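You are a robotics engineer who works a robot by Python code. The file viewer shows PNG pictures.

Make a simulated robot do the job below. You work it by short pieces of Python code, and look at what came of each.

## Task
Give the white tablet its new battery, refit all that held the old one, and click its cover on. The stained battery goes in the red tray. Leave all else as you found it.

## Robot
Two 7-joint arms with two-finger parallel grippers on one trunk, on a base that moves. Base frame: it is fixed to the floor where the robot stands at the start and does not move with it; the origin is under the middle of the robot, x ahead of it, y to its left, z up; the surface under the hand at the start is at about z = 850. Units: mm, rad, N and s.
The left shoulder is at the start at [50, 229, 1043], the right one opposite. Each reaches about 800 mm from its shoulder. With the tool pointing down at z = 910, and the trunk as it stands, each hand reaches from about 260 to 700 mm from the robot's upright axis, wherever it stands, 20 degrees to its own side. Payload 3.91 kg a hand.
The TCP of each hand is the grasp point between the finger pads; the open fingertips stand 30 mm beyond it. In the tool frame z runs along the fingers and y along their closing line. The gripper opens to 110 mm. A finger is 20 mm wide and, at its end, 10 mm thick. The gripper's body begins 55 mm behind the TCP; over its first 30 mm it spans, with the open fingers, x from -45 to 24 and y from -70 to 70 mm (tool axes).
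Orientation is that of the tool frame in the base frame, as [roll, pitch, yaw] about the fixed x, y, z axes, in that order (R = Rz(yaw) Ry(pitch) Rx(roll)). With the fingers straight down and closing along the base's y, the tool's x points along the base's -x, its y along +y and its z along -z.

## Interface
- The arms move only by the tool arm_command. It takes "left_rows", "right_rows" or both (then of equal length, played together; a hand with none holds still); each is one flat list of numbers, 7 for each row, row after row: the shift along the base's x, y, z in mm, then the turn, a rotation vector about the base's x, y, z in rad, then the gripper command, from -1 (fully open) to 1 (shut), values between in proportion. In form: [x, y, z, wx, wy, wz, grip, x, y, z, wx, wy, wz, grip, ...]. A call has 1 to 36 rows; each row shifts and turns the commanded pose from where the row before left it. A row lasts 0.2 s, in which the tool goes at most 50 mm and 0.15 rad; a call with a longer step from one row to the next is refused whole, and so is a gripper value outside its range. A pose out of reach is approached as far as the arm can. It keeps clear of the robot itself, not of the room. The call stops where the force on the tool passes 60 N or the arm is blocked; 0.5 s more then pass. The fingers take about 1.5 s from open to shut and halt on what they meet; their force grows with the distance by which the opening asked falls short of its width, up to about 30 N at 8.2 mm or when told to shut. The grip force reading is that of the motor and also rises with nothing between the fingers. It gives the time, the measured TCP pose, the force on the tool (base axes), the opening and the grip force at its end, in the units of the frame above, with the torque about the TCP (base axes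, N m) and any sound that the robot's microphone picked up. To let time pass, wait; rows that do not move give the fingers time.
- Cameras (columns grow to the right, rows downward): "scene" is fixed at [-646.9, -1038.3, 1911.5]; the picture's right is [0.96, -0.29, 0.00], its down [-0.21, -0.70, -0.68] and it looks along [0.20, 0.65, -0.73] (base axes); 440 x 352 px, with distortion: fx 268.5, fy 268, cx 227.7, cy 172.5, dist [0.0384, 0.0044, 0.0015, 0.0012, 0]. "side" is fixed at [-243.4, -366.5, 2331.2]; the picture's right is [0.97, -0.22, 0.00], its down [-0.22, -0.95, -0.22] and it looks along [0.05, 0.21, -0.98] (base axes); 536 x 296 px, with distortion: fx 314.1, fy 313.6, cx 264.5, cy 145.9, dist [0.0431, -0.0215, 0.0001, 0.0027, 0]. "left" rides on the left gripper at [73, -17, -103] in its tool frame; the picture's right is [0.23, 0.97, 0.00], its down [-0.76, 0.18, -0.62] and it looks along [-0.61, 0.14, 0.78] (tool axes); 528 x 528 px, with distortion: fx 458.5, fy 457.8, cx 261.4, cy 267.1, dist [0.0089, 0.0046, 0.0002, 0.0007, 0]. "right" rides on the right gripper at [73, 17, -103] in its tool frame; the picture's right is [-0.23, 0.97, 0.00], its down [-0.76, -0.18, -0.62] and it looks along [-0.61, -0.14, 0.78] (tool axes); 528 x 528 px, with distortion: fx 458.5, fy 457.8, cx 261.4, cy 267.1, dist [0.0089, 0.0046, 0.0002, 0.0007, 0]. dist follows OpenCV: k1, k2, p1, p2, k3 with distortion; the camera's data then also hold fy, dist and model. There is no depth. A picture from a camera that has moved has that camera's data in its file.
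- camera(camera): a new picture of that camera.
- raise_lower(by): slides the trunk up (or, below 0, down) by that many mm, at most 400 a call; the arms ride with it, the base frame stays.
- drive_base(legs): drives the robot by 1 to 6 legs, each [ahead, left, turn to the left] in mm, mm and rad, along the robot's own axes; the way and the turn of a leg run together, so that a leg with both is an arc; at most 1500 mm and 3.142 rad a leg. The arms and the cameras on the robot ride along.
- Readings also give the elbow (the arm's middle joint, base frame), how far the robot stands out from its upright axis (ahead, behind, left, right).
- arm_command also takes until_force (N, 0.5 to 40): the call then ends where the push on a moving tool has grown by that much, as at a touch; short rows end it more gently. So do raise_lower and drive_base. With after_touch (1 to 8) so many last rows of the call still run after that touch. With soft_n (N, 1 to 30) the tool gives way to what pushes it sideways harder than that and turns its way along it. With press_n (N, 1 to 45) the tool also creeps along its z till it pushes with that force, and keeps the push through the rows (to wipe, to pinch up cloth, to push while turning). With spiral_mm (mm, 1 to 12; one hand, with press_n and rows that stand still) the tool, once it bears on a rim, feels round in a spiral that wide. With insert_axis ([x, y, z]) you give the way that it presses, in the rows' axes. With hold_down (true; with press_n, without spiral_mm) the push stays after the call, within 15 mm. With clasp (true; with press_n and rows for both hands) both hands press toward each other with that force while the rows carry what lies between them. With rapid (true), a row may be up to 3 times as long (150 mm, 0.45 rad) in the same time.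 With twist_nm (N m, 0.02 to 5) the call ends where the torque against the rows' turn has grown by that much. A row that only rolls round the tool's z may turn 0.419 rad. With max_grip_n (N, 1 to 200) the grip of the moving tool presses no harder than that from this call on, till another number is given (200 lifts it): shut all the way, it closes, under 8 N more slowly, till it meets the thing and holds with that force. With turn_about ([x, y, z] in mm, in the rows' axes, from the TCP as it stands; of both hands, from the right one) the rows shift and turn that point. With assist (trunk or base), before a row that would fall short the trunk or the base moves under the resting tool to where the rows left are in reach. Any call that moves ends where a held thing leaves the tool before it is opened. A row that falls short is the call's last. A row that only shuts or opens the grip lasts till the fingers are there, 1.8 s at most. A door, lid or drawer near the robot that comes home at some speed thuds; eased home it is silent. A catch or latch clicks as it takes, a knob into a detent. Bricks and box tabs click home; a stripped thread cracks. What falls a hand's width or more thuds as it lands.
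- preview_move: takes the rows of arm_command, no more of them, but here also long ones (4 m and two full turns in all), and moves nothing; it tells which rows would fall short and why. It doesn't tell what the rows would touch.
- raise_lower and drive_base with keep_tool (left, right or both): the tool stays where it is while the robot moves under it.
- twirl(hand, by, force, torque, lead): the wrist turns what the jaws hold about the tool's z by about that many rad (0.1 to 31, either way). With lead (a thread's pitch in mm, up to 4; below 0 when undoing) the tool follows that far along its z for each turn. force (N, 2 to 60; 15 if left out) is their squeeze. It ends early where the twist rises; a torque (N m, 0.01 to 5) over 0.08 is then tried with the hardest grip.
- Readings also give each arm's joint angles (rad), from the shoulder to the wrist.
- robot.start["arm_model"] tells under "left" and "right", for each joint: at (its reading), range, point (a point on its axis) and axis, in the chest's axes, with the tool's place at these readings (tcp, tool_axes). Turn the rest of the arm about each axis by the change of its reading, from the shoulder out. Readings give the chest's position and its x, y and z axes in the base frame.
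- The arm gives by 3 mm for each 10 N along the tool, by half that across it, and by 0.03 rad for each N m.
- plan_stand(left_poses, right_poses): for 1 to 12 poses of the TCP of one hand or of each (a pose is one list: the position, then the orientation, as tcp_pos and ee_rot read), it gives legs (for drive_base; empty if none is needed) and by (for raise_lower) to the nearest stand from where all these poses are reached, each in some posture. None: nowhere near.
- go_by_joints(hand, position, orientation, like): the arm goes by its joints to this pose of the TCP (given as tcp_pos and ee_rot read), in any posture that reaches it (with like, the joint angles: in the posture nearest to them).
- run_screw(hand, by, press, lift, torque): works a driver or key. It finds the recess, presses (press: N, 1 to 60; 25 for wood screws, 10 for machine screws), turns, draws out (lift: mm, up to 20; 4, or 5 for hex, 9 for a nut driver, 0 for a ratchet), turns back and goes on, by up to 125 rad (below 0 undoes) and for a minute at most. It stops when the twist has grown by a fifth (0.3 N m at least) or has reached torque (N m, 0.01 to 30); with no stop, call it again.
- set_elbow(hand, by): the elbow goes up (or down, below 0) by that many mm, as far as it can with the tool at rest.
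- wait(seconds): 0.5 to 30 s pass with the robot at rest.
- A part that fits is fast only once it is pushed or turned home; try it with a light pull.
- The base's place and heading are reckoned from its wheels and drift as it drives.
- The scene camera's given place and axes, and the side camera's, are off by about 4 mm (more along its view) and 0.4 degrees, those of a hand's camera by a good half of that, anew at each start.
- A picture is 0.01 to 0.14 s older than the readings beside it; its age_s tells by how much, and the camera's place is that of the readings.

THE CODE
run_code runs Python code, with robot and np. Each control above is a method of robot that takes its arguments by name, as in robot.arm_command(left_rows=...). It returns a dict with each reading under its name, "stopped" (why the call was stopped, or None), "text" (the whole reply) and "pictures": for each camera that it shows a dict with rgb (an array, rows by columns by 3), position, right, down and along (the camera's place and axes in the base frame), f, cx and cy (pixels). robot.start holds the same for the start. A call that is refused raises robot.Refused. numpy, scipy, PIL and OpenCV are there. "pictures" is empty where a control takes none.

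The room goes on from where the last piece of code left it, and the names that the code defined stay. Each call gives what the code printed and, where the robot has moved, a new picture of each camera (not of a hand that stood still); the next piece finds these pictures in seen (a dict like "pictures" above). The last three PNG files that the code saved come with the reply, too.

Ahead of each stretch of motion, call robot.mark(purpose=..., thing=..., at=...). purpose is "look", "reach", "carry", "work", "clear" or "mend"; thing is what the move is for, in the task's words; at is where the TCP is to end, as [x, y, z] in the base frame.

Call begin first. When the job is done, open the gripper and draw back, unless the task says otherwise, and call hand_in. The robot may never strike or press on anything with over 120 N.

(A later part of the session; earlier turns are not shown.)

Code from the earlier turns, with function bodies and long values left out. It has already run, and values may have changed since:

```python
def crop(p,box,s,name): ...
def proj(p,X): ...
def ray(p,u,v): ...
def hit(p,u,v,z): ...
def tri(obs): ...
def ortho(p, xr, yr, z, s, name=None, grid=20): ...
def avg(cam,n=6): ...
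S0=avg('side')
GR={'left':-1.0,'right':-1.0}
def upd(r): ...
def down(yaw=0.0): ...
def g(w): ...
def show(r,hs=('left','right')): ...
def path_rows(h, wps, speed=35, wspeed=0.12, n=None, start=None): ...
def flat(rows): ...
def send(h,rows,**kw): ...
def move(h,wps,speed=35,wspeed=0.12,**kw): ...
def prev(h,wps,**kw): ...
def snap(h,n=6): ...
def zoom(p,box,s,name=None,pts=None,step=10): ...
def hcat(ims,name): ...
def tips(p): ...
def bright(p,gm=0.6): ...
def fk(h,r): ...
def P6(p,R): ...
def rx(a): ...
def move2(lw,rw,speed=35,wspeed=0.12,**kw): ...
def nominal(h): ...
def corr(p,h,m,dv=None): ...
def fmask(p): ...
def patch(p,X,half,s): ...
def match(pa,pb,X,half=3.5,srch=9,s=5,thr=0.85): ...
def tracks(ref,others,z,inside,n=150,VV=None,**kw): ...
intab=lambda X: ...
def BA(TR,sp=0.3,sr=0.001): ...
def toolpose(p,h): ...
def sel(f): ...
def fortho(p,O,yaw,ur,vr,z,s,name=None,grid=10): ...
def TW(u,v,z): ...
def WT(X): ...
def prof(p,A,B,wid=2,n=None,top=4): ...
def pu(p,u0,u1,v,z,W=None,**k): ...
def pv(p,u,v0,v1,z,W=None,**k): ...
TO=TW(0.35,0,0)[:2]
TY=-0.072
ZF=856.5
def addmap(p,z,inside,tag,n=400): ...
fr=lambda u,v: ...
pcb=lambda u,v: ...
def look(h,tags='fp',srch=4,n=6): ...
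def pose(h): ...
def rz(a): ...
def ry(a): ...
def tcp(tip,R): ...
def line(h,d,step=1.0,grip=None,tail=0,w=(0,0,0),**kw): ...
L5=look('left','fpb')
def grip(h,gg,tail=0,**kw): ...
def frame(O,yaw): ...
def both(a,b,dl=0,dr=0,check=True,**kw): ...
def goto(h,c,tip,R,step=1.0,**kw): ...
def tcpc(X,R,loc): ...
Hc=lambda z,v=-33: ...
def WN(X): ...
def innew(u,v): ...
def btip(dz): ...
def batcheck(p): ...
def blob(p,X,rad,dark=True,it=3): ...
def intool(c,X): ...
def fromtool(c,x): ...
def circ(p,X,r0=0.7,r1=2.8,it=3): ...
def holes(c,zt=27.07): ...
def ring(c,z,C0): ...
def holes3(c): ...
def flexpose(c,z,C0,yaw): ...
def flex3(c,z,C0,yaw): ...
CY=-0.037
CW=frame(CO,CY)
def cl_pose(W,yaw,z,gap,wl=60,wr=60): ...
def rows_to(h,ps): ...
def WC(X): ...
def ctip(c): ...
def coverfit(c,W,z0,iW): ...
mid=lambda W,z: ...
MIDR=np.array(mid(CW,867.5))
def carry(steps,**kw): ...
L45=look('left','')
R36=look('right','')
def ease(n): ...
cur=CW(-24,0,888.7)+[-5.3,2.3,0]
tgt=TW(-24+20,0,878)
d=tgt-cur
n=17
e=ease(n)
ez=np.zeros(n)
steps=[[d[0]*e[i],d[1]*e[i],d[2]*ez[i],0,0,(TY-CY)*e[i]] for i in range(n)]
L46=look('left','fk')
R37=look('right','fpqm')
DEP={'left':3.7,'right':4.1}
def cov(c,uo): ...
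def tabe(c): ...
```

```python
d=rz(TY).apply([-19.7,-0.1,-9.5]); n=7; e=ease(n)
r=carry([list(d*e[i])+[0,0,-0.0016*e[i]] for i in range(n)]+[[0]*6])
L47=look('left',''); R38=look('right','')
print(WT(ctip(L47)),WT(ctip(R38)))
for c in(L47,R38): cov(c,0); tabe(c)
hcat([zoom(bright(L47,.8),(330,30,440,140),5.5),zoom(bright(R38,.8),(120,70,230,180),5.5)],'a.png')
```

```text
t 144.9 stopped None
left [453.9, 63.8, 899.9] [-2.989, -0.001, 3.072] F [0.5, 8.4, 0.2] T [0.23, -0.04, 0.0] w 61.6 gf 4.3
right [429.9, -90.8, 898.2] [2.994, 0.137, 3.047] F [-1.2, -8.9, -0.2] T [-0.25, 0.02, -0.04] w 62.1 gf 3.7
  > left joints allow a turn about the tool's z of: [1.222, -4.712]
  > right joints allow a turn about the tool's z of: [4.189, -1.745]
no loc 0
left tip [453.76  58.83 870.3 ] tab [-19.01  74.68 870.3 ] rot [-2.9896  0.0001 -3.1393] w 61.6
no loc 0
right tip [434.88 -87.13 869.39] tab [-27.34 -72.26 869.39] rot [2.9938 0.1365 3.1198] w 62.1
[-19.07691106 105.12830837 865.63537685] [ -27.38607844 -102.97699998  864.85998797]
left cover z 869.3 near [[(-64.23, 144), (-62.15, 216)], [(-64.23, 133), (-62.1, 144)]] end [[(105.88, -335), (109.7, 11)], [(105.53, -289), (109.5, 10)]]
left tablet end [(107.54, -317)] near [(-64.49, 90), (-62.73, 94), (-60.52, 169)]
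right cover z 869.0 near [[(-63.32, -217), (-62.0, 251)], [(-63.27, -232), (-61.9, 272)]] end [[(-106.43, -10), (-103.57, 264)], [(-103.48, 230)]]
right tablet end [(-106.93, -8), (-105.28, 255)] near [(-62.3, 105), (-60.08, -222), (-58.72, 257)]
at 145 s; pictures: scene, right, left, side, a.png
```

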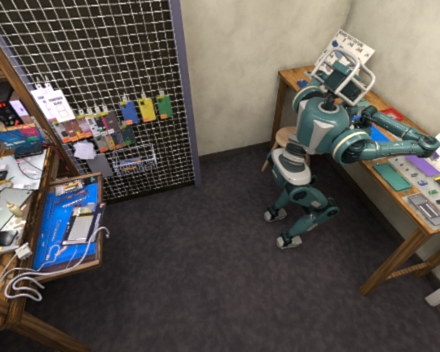

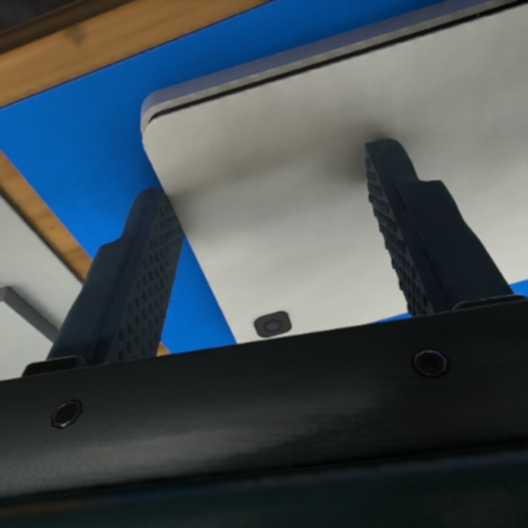

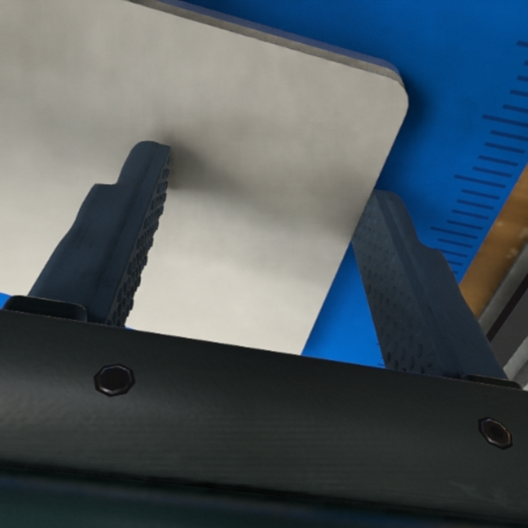

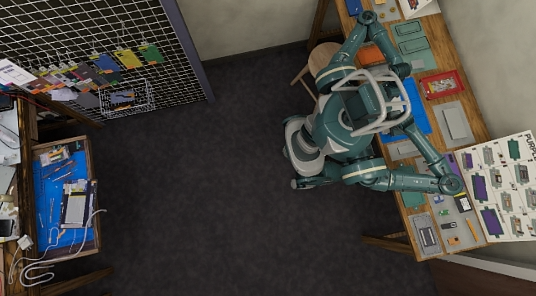

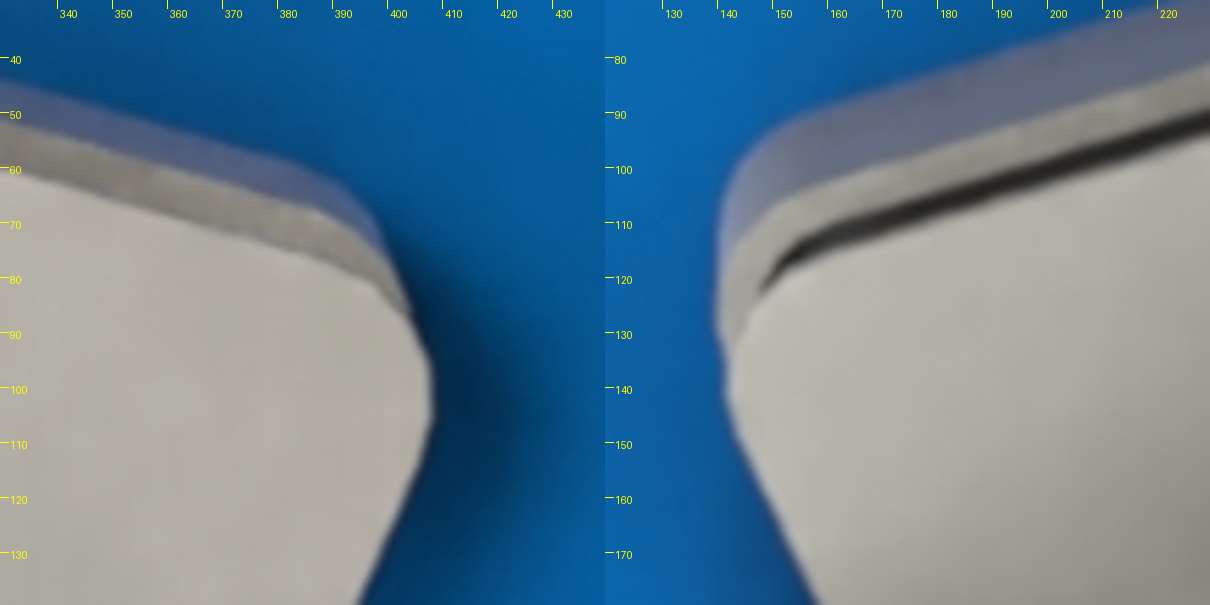

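```python
def radial(c,z,ang,s,top=4):
    C=np.array([-62.15+8.5,s*(104.75-8.5)]); e=np.array([-np.cos(ang),s*np.sin(ang)])
    return [(round(float(t+4.5-8.5),2),m) for t,m in prof(c,TW(*(C+4.5*e),z),TW(*(C+13*e),z),wid=0.3,top=top)]
for c in(L47,R38):
    s=1 if c['h']=='left' else -1; z=ctip(c)[2]+DEP[c['h']]
    for a in(0,45,60,75): print(c['h'],a,'tab',radial(c,861.8,np.radians(a),s),'cov',radial(c,z,np.radians(a),s))
```

```text
left 0 tab [(-1.67, -162), (-0.31, 18), (0.55, -144), (2.27, -85)] cov [(-0.05, -175), (1.51, 34), (2.07, -160), (3.49, -79)]
left 45 tab [(0.12, -171), (1.13, -249), (1.73, 29), (2.99, 26)] cov [(0.98, -371), (3.19, 24), (3.64, 25)]
left 60 tab [(1.21, -346), (3.03, 11), (3.74, 20)] cov [(-0.96, 8), (1.21, -350), (3.99, 18)]
left 75 tab [(2.02, -328)] cov [(-0.96, 8), (1.21, -340)]
right 0 tab [(-3.45, -261), (-2.09, 246), (0.07, -109), (3.59, -96)] cov [(-0.33, -280), (0.88, 267), (2.24, 9), (2.94, -125)]
right 45 tab [(-2.89, -228), (-2.23, 154), (-0.0, -205), (1.82, 8)] cov [(-1.17, -69), (-0.1, -193)]
right 60 tab [(-3.09, 15), (-2.28, -85), (-0.46, -207)] cov [(-1.12, -274)]
right 75 tab [(-1.67, -53), (-0.66, -213)] cov [(-1.17, -247)]
at 145 s; pictures: none, as the robot has not moved
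```

```python
d=rz(TY).apply([-0.5,-0.6,0])
steps=[[d[0]/2,d[1]/2,-0.5,0,0,0]]*2+[[0,0,-0.6,0,0,0]]*5
try: r=carry(steps,until_force=3)
except robot.Refused as ex:
    print(ex); r=carry(steps[:6])
L48=look('left',''); R39=look('right','')
print(WT(ctip(L48)),WT(ctip(R39)))
for c in(L48,R39):
    cov(c,0); tabe(c); s=1 if c['h']=='left' else -1
    for a in(0,45,60): print(c['h'],a,'tab',radial(c,861.8,np.radians(a),s))
hcat([zoom(bright(L48,.8),(330,30,440,140),5.5),zoom(bright(R39,.8),(120,70,230,180),5.5)],'a.png')
```

```text
t 146.7 stopped stopped in row 7 (right hand): the force on the tool changed by as much as was asked; the commanded pose now lies on the row's line, as far along as the tool got
left [453.6, 63.4, 897.0] [-2.998, 0.0, 3.072] F [-0.4, 2.4, 0.1] T [0.07, -0.03, -0.01] w 60.7 gf 1.9
right [428.5, -91.7, 895.6] [2.999, 0.137, 3.049] F [0.6, -1.9, 0.0] T [-0.03, 0.0, 0.01] w 60.9 gf 0.8
  > left joints allow a turn about the tool's z of: [1.222, -4.712]
  > right joints allow a turn about the tool's z of: [4.189, -1.745]
  > stopped in row 7 (right hand): the force on the tool changed by as much as was asked; the commanded pose now lies on the row's line, as far along as the tool got
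no loc 0
left tip [453.87  58.68 866.78] tab [-18.89  74.54 866.78] rot [-2.9976 -0.0005 -3.1387] w 60.7
no loc 0
right tip [433.13 -87.77 866.66] tab [-29.04 -73.03 866.66] rot [2.9974 0.1375 3.1207] w 60.9
[-18.97818442 104.57559161 862.42959171] [ -29.07327724 -103.16660961  862.33163527]
left cover z 866.1 near [[(-63.37, 100), (-62.1, 232)], [(-63.32, 101), (-61.95, 162)]] end [[(105.23, -331), (108.99, 14)], [(104.47, -302), (109.05, 12)]]
left tablet end [(106.23, -339), (109.29, 11), (110.2, 14), (110.6, 13)] near [(-64.29, 90), (-62.48, 105), (-61.07, 183)]
left 0 tab [(-1.12, -187), (-0.56, 16), (0.3, -118), (2.07, -81)]
left 45 tab [(0.07, -180), (0.93, -208), (1.58, 34), (2.39, 30)]
left 60 tab [(0.76, -314), (2.27, 11), (3.69, 23)]
right cover z 866.4 near [[(-64.94, -29), (-63.16, 149)], [(-64.84, -34), (-63.22, 203)]] end [[(-107.79, -12), (-103.57, 267)], [(-105.56, -9), (-103.59, 221)]]
right tablet end [(-107.79, -9), (-107.13, -8), (-104.57, 264), (-103.72, -12)] near [(-66.7, 76), (-62.66, -36), (-61.14, 183)]
right 0 tab [(-1.13, -154), (-0.38, 11), (0.58, -41), (4.15, -94)]
right 45 tab [(-1.57, 20), (-0.46, -211), (1.41, 8)]
right 60 tab [(-1.37, 22), (-0.56, -294), (3.69, 8)]
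at 147 s; pictures: scene, left, side, a.png
```

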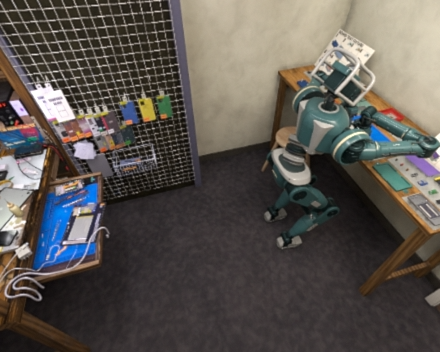

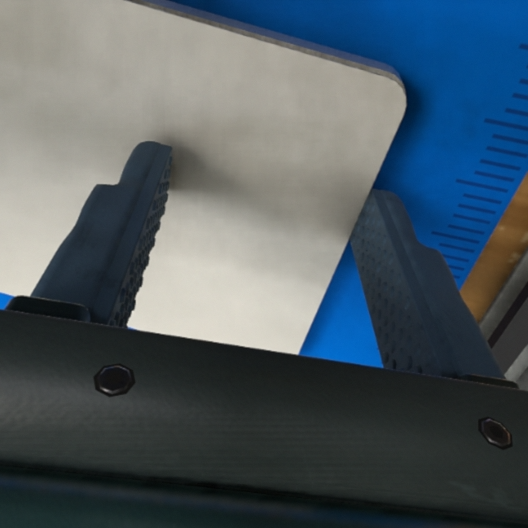

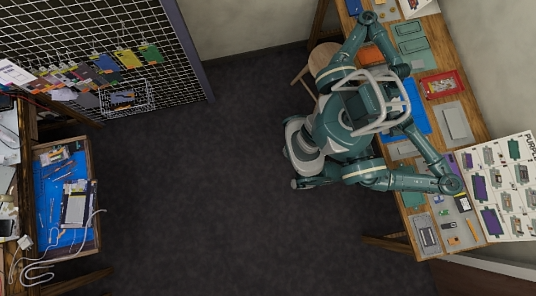

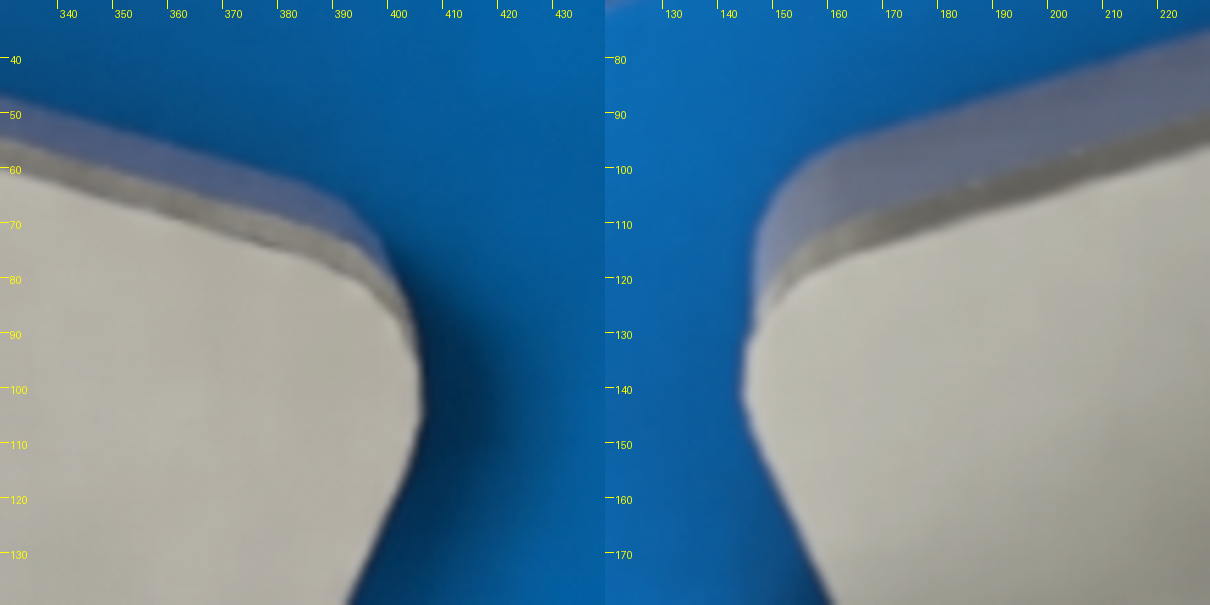

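```python
robot.mark(purpose='clear',thing='cover, let down on the white tablet',at=list(L48['tcp']+rz(TY).apply([0,4,0])))
ev=rz(TY).apply([0,1,0]); ss=[0.4,0.4,0.5,0.7,1.0,1.0]
r=both([list(ev*s)+[0,0,0,GR['left']] for s in ss],[list(-ev*s)+[0,0,0,GR['right']] for s in ss],check=False)
L49=look('left',''); R40=look('right','')
for c in(L49,R40):
    s=1 if c['h']=='left' else -1; tabe(c)
    for a in(0,45,60): print(c['h'],a,'tab',radial(c,861.8,np.radians(a),s))
    print('ends',[pv(c,u,s*105-5,s*105+5,864,top=1) for u in(-48,25)])
hcat([zoom(bright(L49,.8),(330,30,440,140),5.5),zoom(bright(R40,.8),(120,70,230,180),5.5)],'a.png')
```

```text
t 148.1 stopped None
left [455.5, 67.5, 897.7] [-2.991, 0.001, 3.073] F [0.1, -0.1, 0.0] T [-0.01, -0.01, -0.02] w 60.4 gf 0.0
right [428.1, -95.9, 897.6] [2.991, 0.139, 3.049] F [-0.4, 0.0, 0.2] T [0.02, -0.05, 0.02] w 60.9 gf 0.1
  > left joints allow a turn about the tool's z of: [1.222, -4.712]
  > right joints allow a turn about the tool's z of: [4.189, -1.745]
no loc 0
left tip [454.42  62.42 867.67] tab [-18.61  78.31 867.67] rot [-2.9913  0.0009 -3.1385] w 60.4
no loc 0
right tip [432.68 -91.6  867.96] tab [-29.21 -76.88 867.96] rot [2.9915 0.1376 3.1199] w 60.9
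left tablet end [(105.73, -268), (107.64, 8), (109.34, 17)] near [(-66.3, -8), (-64.04, 86), (-62.13, 238)]
left 0 tab [(-0.0, -234), (1.87, -91), (3.49, 9)]
left 45 tab [(0.68, -227), (2.69, 34)]
left 60 tab [(0.81, -281), (2.48, 8), (4.1, 27)]
ends [[(105.28, -277)], [(105.43, -302)]]
right tablet end [(-109.19, -8), (-106.73, -8), (-106.48, -8), (-104.77, 241)] near [(-66.8, 53), (-63.21, 53), (-61.75, 170)]
right 0 tab [(-0.38, -156), (0.93, -39), (3.44, -8), (4.3, -50)]
right 45 tab [(-1.88, 9), (-1.12, 11), (-0.26, -159), (2.88, 10)]
right 60 tab [(-0.1, -254), (2.58, 9)]
ends [[(-104.32, 243)], [(-104.17, 216)]]
at 148 s; pictures: scene, right, left, side, a.png
```

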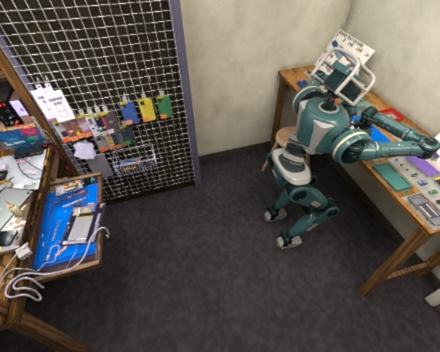

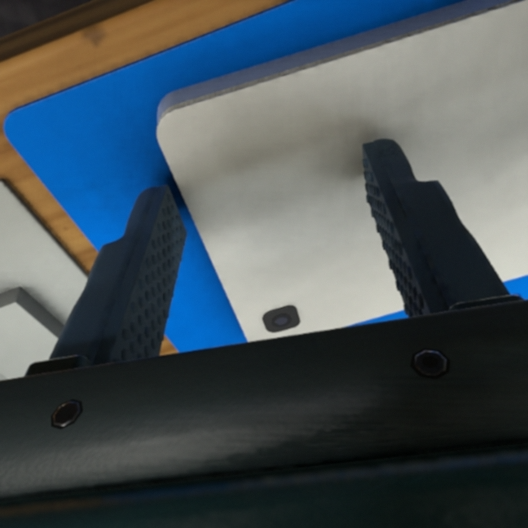

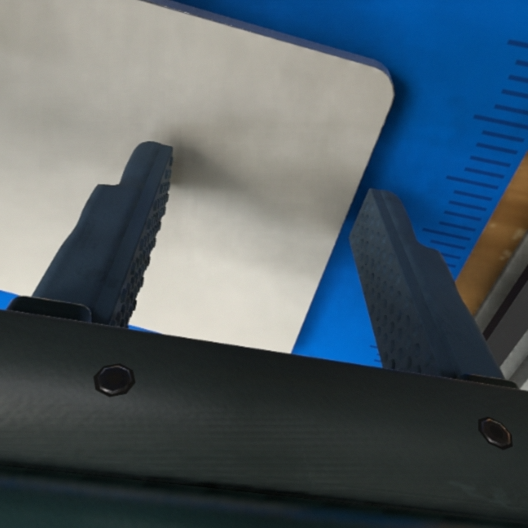

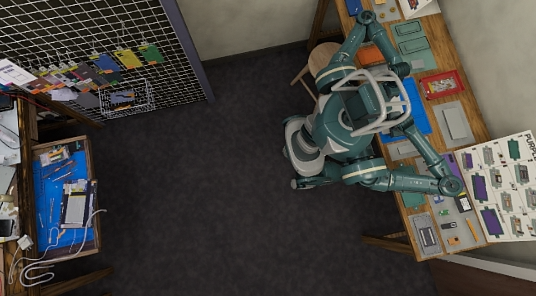

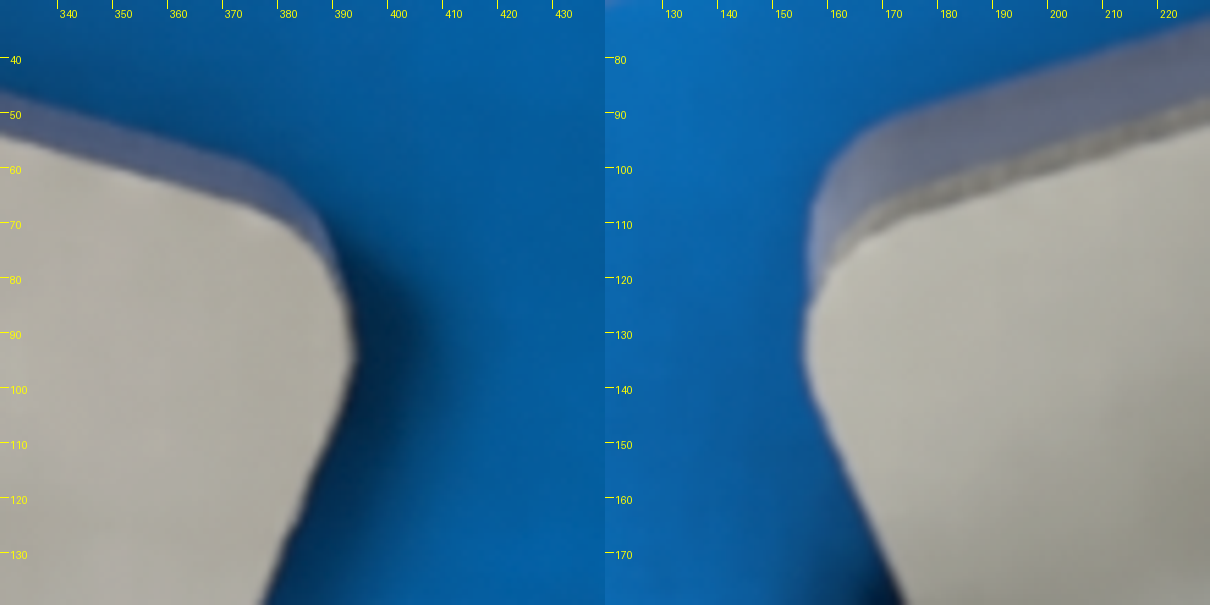

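```python
Rl=rz(TY)*rx(-0.14)*down(0); Rr=rz(TY)*rx(0.14)*ry(-0.07)*down(0)
pl=tcp(TW(0,74,871),Rl); pr=tcp(TW(0,-74,871),Rr)
robot.mark(purpose='work',thing='cover, pressed until it clicks',at=list(pl-[0,0,8]))
a=path_rows('left',[(L49['tcp']+[0,0,9],L49['R']),(pl+[0,0,3],Rl,g(14)),(pl,Rl,g(14))],n=8)
b=path_rows('right',[(R40['tcp']+[0,0,10],R40['R']),(pr+[0,0,3],Rr,g(14)),(pr,Rr,g(14))],n=8)
for rows in(a,b):
    for i,x in enumerate(rows): x[6]=g([60,60,60,60,45,30,14,14][i])
r=both(a,b,check=30)
L50=look('left',''); R41=look('right','')
dl=858.3-L50['tip'][2]; dr=859.0-R41['tip'][2]; n=11
r=both([[0,0,dl/n,0,0,0,g(14)]]*n+[[0]*6+[g(14)]]*2,[[0,0,dr/n,0,0,0,g(14)]]*n+[[0]*6+[g(14)]]*2,check=28,until_force=20)
L51=look('left',''); R42=look('right','')
```

```text
rows 8 least gap between hands 33
t 150.2 stopped None
left [472.9, 60.8, 901.1] [-3.003, 0.0, 3.072] F [0.3, 0.2, 0.0] T [0.0, -0.01, -0.05] w 30.6 gf 0.0
right [459.4, -96.0, 900.3] [3.005, 0.067, 3.057] F [-0.2, 0.4, 0.4] T [-0.02, -0.01, 0.01] w 26.4 gf 0.0
  > left joints allow a turn about the tool's z of: [1.222, -4.712]
  > right joints allow a turn about the tool's z of: [4.189, -1.571]
no loc 0
left tip [471.96  56.41 870.64] tab [ -0.68  73.58 870.64] rot [-3.0017  0.0004 -3.1387] w 30.6
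no loc 0
right tip [461.56 -92.09 870.66] tab [ -0.37 -75.29 870.66] rot [3.0025 0.0667 3.1298] w 26.4
rows 13 least gap between hands 34
t 153.3 stopped None
left [471.6, 61.2, 894.2] [-3.004, 0.005, 3.073] F [-0.3, 0.1, 12.9] T [0.17, 0.02, -0.02] w 15.0 gf 0.1
right [458.8, -94.6, 893.7] [3.005, 0.067, 3.057] F [-0.6, -0.2, 14.8] T [-0.13, 0.17, -0.02] w 14.2 gf 0.1
  > left joints allow a turn about the tool's z of: [1.222, -4.712]
  > right joints allow a turn about the tool's z of: [4.189, -1.571]
  > heard: snap
no loc 0
left tip [471.76  56.89 864.02] tab [ -0.92  74.04 864.02] rot [-3.0045  0.0055 -3.1378] w 15.0
no loc 0
right tip [461.32 -90.93 864.14] tab [ -0.7  -74.15 864.14] rot [3.0044 0.0666 3.1288] w 14.2
at 153 s; pictures: scene, right, left, side
```

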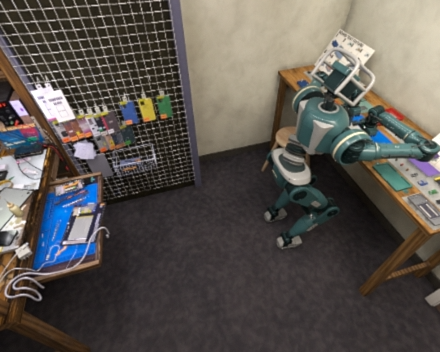

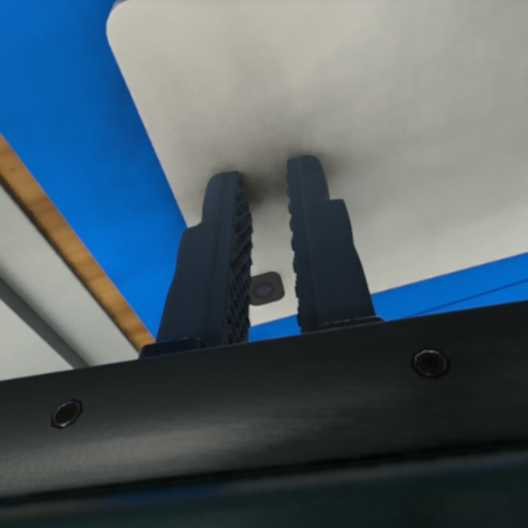

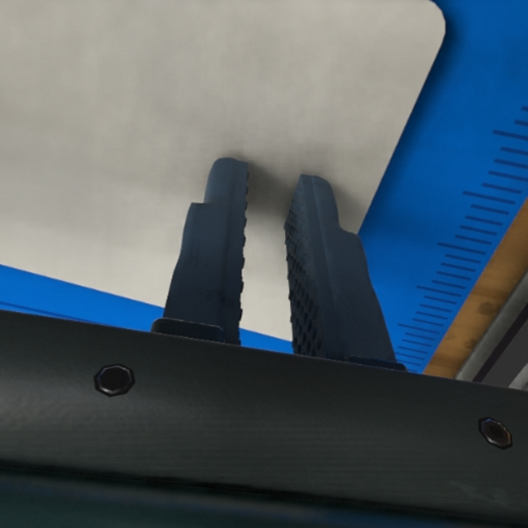

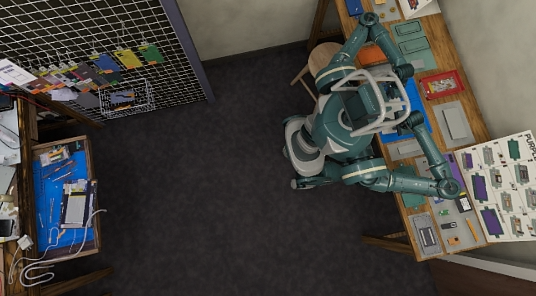

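```python
robot.mark(purpose='clear',thing='white tablet, closed',at=[470,170,985])
a=path_rows('left',[(L51['tcp']+[0,0,14],Rl),(L51['tcp']+[-4,10,36],Rl,g(50))],n=6)
b=path_rows('right',[(R42['tcp']+[0,0,14],Rr),(R42['tcp']+[-6,-10,36],Rr,g(50))],n=6)
r=both(a,b,check=28)
print(addmap(L51,852.5,lambda u,v:128<v<150 and -60<u<70,'L'))
L52=look('left','L',srch=2.2); R43=look('right','')
for c in(L51,L52):
    print('L far',[pu(c,57,68,v,863.1,top=1) for v in(30,95)],'end',[pv(c,u,100,110,863.1,top=1) for u in(-45,-25)],'near',pu(c,-68,-57,92,863.1,top=3,wid=1))
def matline(c,y): return [(round(550+t,2),m) for t,m in prof(c,[550,y,852.5],[563,y,852.5],top=2)]
for c in(R42,R43):
    print('R far',[pu(c,57,68,v,863.1,top=1) for v in(-10,-30)],'mat line',matline(c,-10),matline(c,-30),'near',pu(c,-68,-57,-88,863.1,top=3,wid=1))
hcat([fortho(L52,TO,TY,(-80,100),(0,135),863.1,4.4),fortho(R43,TO,TY,(-80,100),(-135,0),863.1,4.4)],'a.png')
u,v=proj(R43,TW(-60,-92,862)).astype(int); hcat([zoom(bright(R40,.8),(140,70,230,160),6),zoom(bright(R43,.8),(u-45,max(v-35,0),u+45,max(v-35,0)+90),6)],'b.png')
```

```text
rows 6 least gap between hands 33
t 155.0 stopped None
left [469.7, 70.3, 925.2] [-3.0, -0.005, 3.068] F [0.3, 0.0, -1.3] T [0.0, -0.01, -0.01] w 50.3 gf 0.1
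right [454.3, -106.0, 922.8] [2.994, 0.073, 3.064] F [0.5, 0.4, 0.2] T [0.01, -0.01, -0.02] w 50.4 gf 0.0
  > left joints allow a turn about the tool's z of: [1.222, -4.887]
  > right joints allow a turn about the tool's z of: [4.363, -1.571]
18
loc n 7 med px 0.09 d [-0.66  1.27  0.03] [ 0.      0.     -0.0007]
left tip [468.37  67.27 895.25] tab [ -5.04  84.15 895.25] rot [-2.9995 -0.0053  3.1389] w 50.3
no loc 0
right tip [ 457.14 -100.94  893.76] tab [ -4.15 -84.43 893.76] rot [2.9942 0.0729 3.1351] w 50.4
L far [[(61.64, -189)], [(61.54, -180)]] end [[(106.38, -362)], [(106.38, -299)]] near [(-61.14, 548), (-60.33, 9)]
L far [[], [(61.69, -191)]] end [[(106.43, -358)], [(106.43, -318)]] near [(-59.83, -10), (-59.17, 562)]
R far [[(61.34, -144)], [(61.39, -138)]] mat line [(np.float64(560.29), -32), (np.float64(562.1), 33)] [(np.float64(560.14), -29), (np.float64(562.1), 28)] near [(-60.78, 575)]
R far [[(61.89, -99)], []] mat line [(np.float64(560.84), -30), (np.float64(562.65), 30)] [] near []
at 155 s; pictures: scene, right, left, side, a.png, b.png
```

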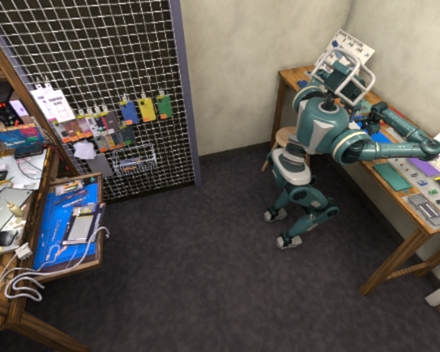

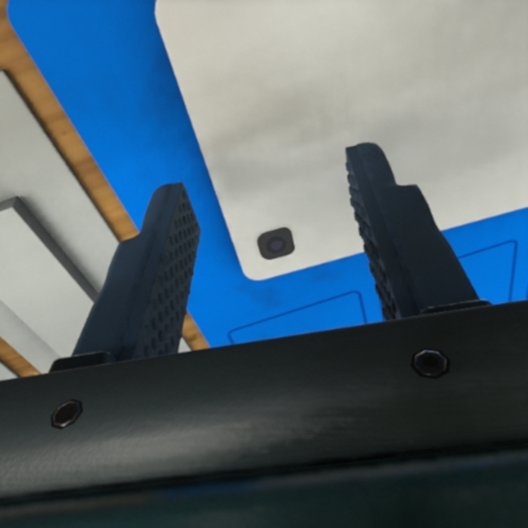

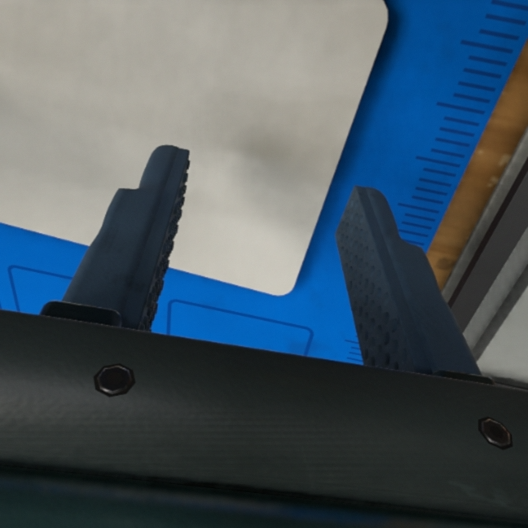

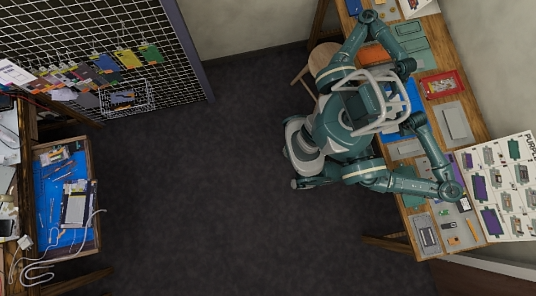

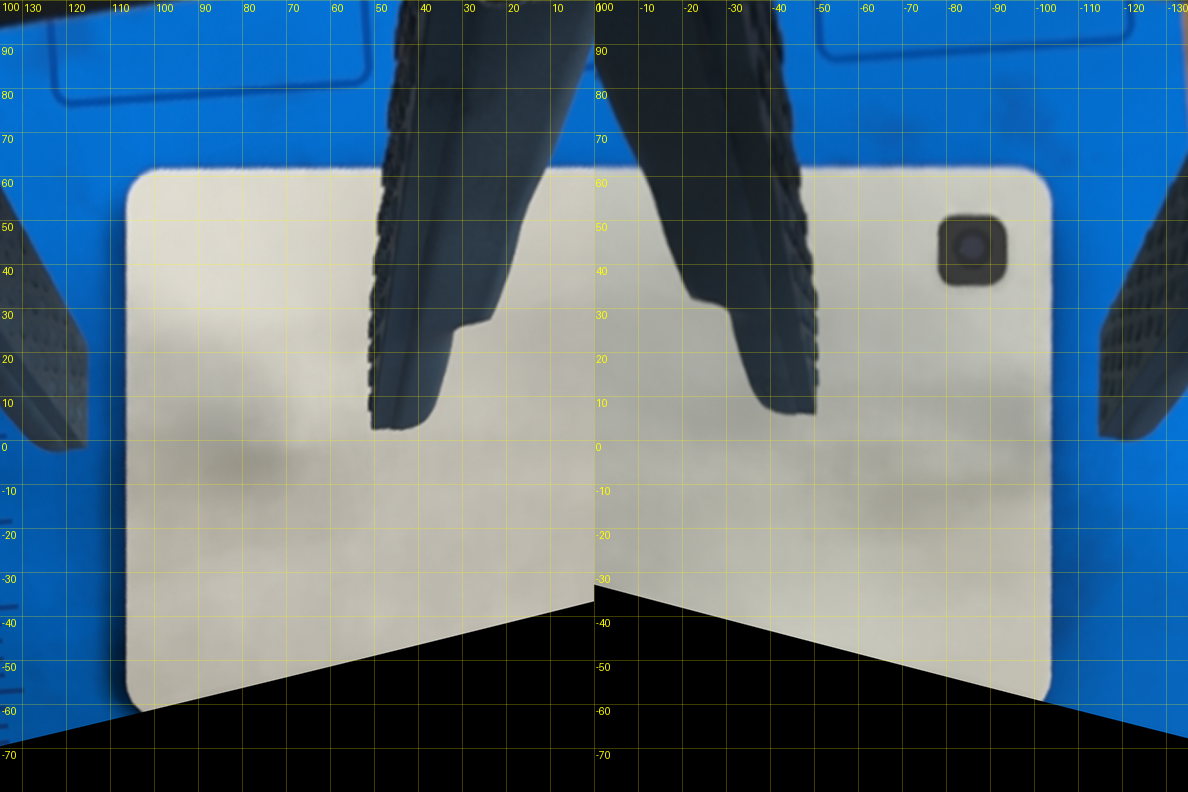

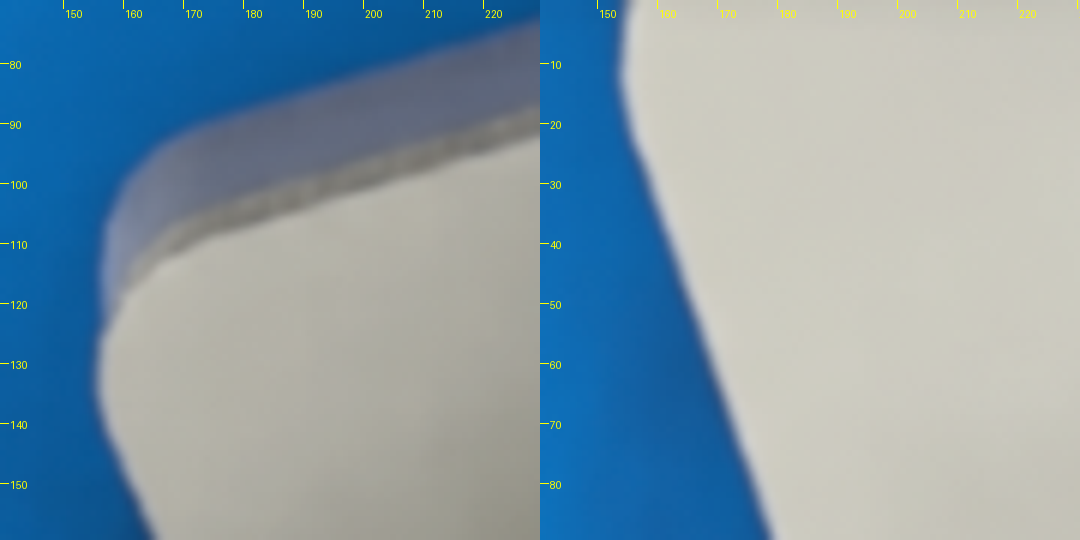

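```python
a=path_rows('left',[([440,170,985],down(0),-1.0)],speed=22)
b=path_rows('right',[([425,-180,975],down(0),-1.0)],speed=22)
t=robot.preview_move(left_rows=flat(a))['text']+robot.preview_move(right_rows=flat(b))['text']; assert t.count('every row')==2,t
robot.mark(purpose='clear',thing='white tablet, closed',at=[440,170,985])
r=both(a+[[0]*6+[-1.0]],b+[[0]*6+[-1.0]],check=28)
S2=avg('side',8); R44=look('right','')
hcat([zoom(S0,(340,0,536,296),3,step=0),zoom(S2,(340,0,536,296),3,step=0)],'a.png')
u,v=proj(R44,TW(-60,-92,862)).astype(int); zoom(bright(R44,.8),(u-60,max(v-40,0),u+60,max(v-40,0)+90),7,'b.png')
```

```text
rows 9 least gap between hands 64
t 157.0 stopped None
left [438.0, 169.2, 983.9] [3.14, 0.002, 3.14] F [-0.3, -0.5, 0.4] T [0.0, -0.03, -0.02] w 109.9 gf 0.1
right [423.4, -180.4, 975.5] [-3.141, 0.001, 3.138] F [0.7, 0.2, -0.9] T [-0.03, 0.02, 0.03] w 109.6 gf 0.0
  > left joints allow a turn about the tool's z of: [1.047, -4.887]
  > right joints allow a turn about the tool's z of: [5.236, -1.571]
no loc 0
right tip [ 423.75 -180.28  944.81] tab [ -31.75 -165.98  944.81] rot [ 3.1413  0.0021 -3.0736] w 109.6
at 157 s; pictures: scene, right, left, side, a.png, b.png
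```

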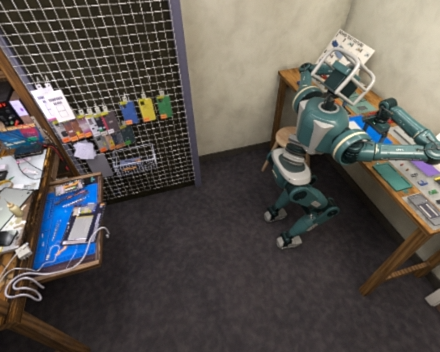

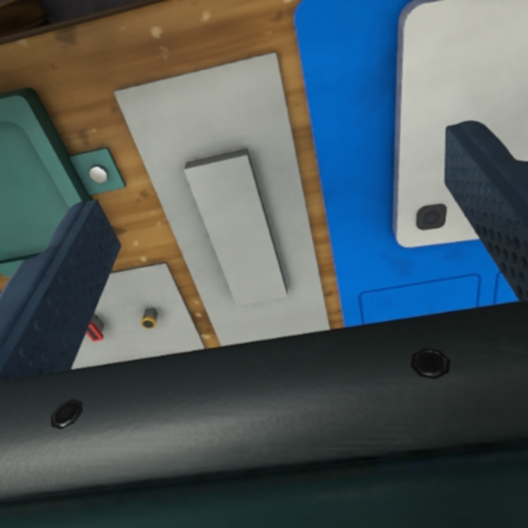

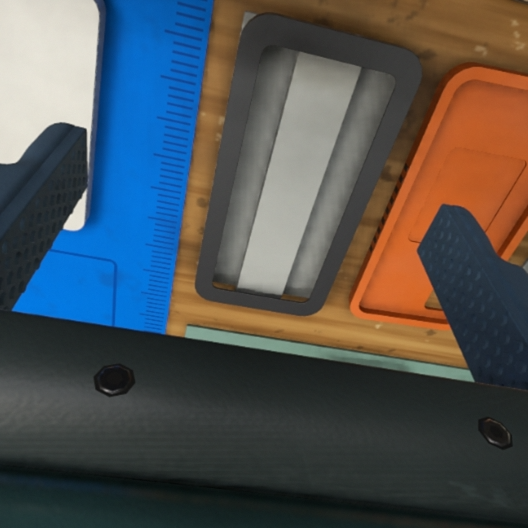

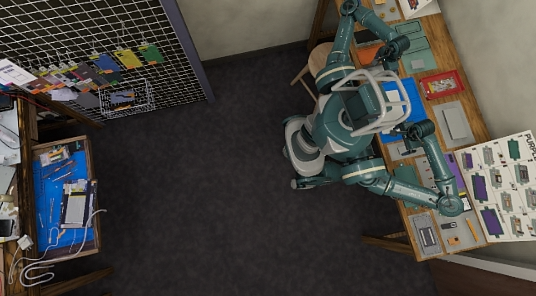

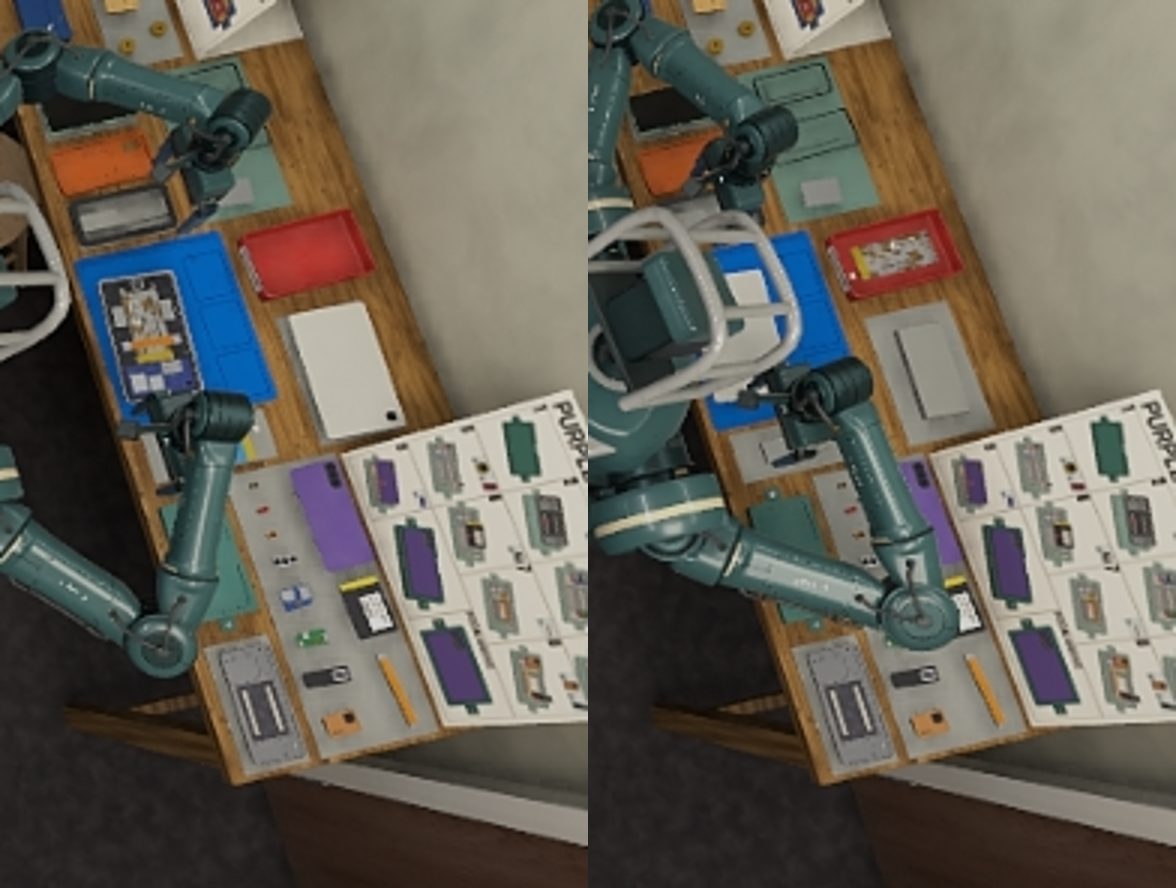

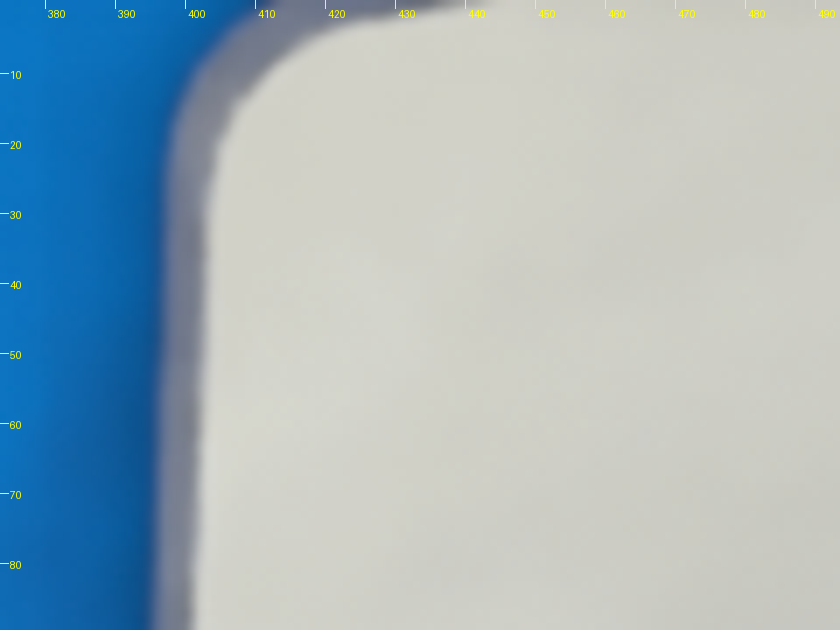

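Request:
hand_in()

```text
Handed in.
```

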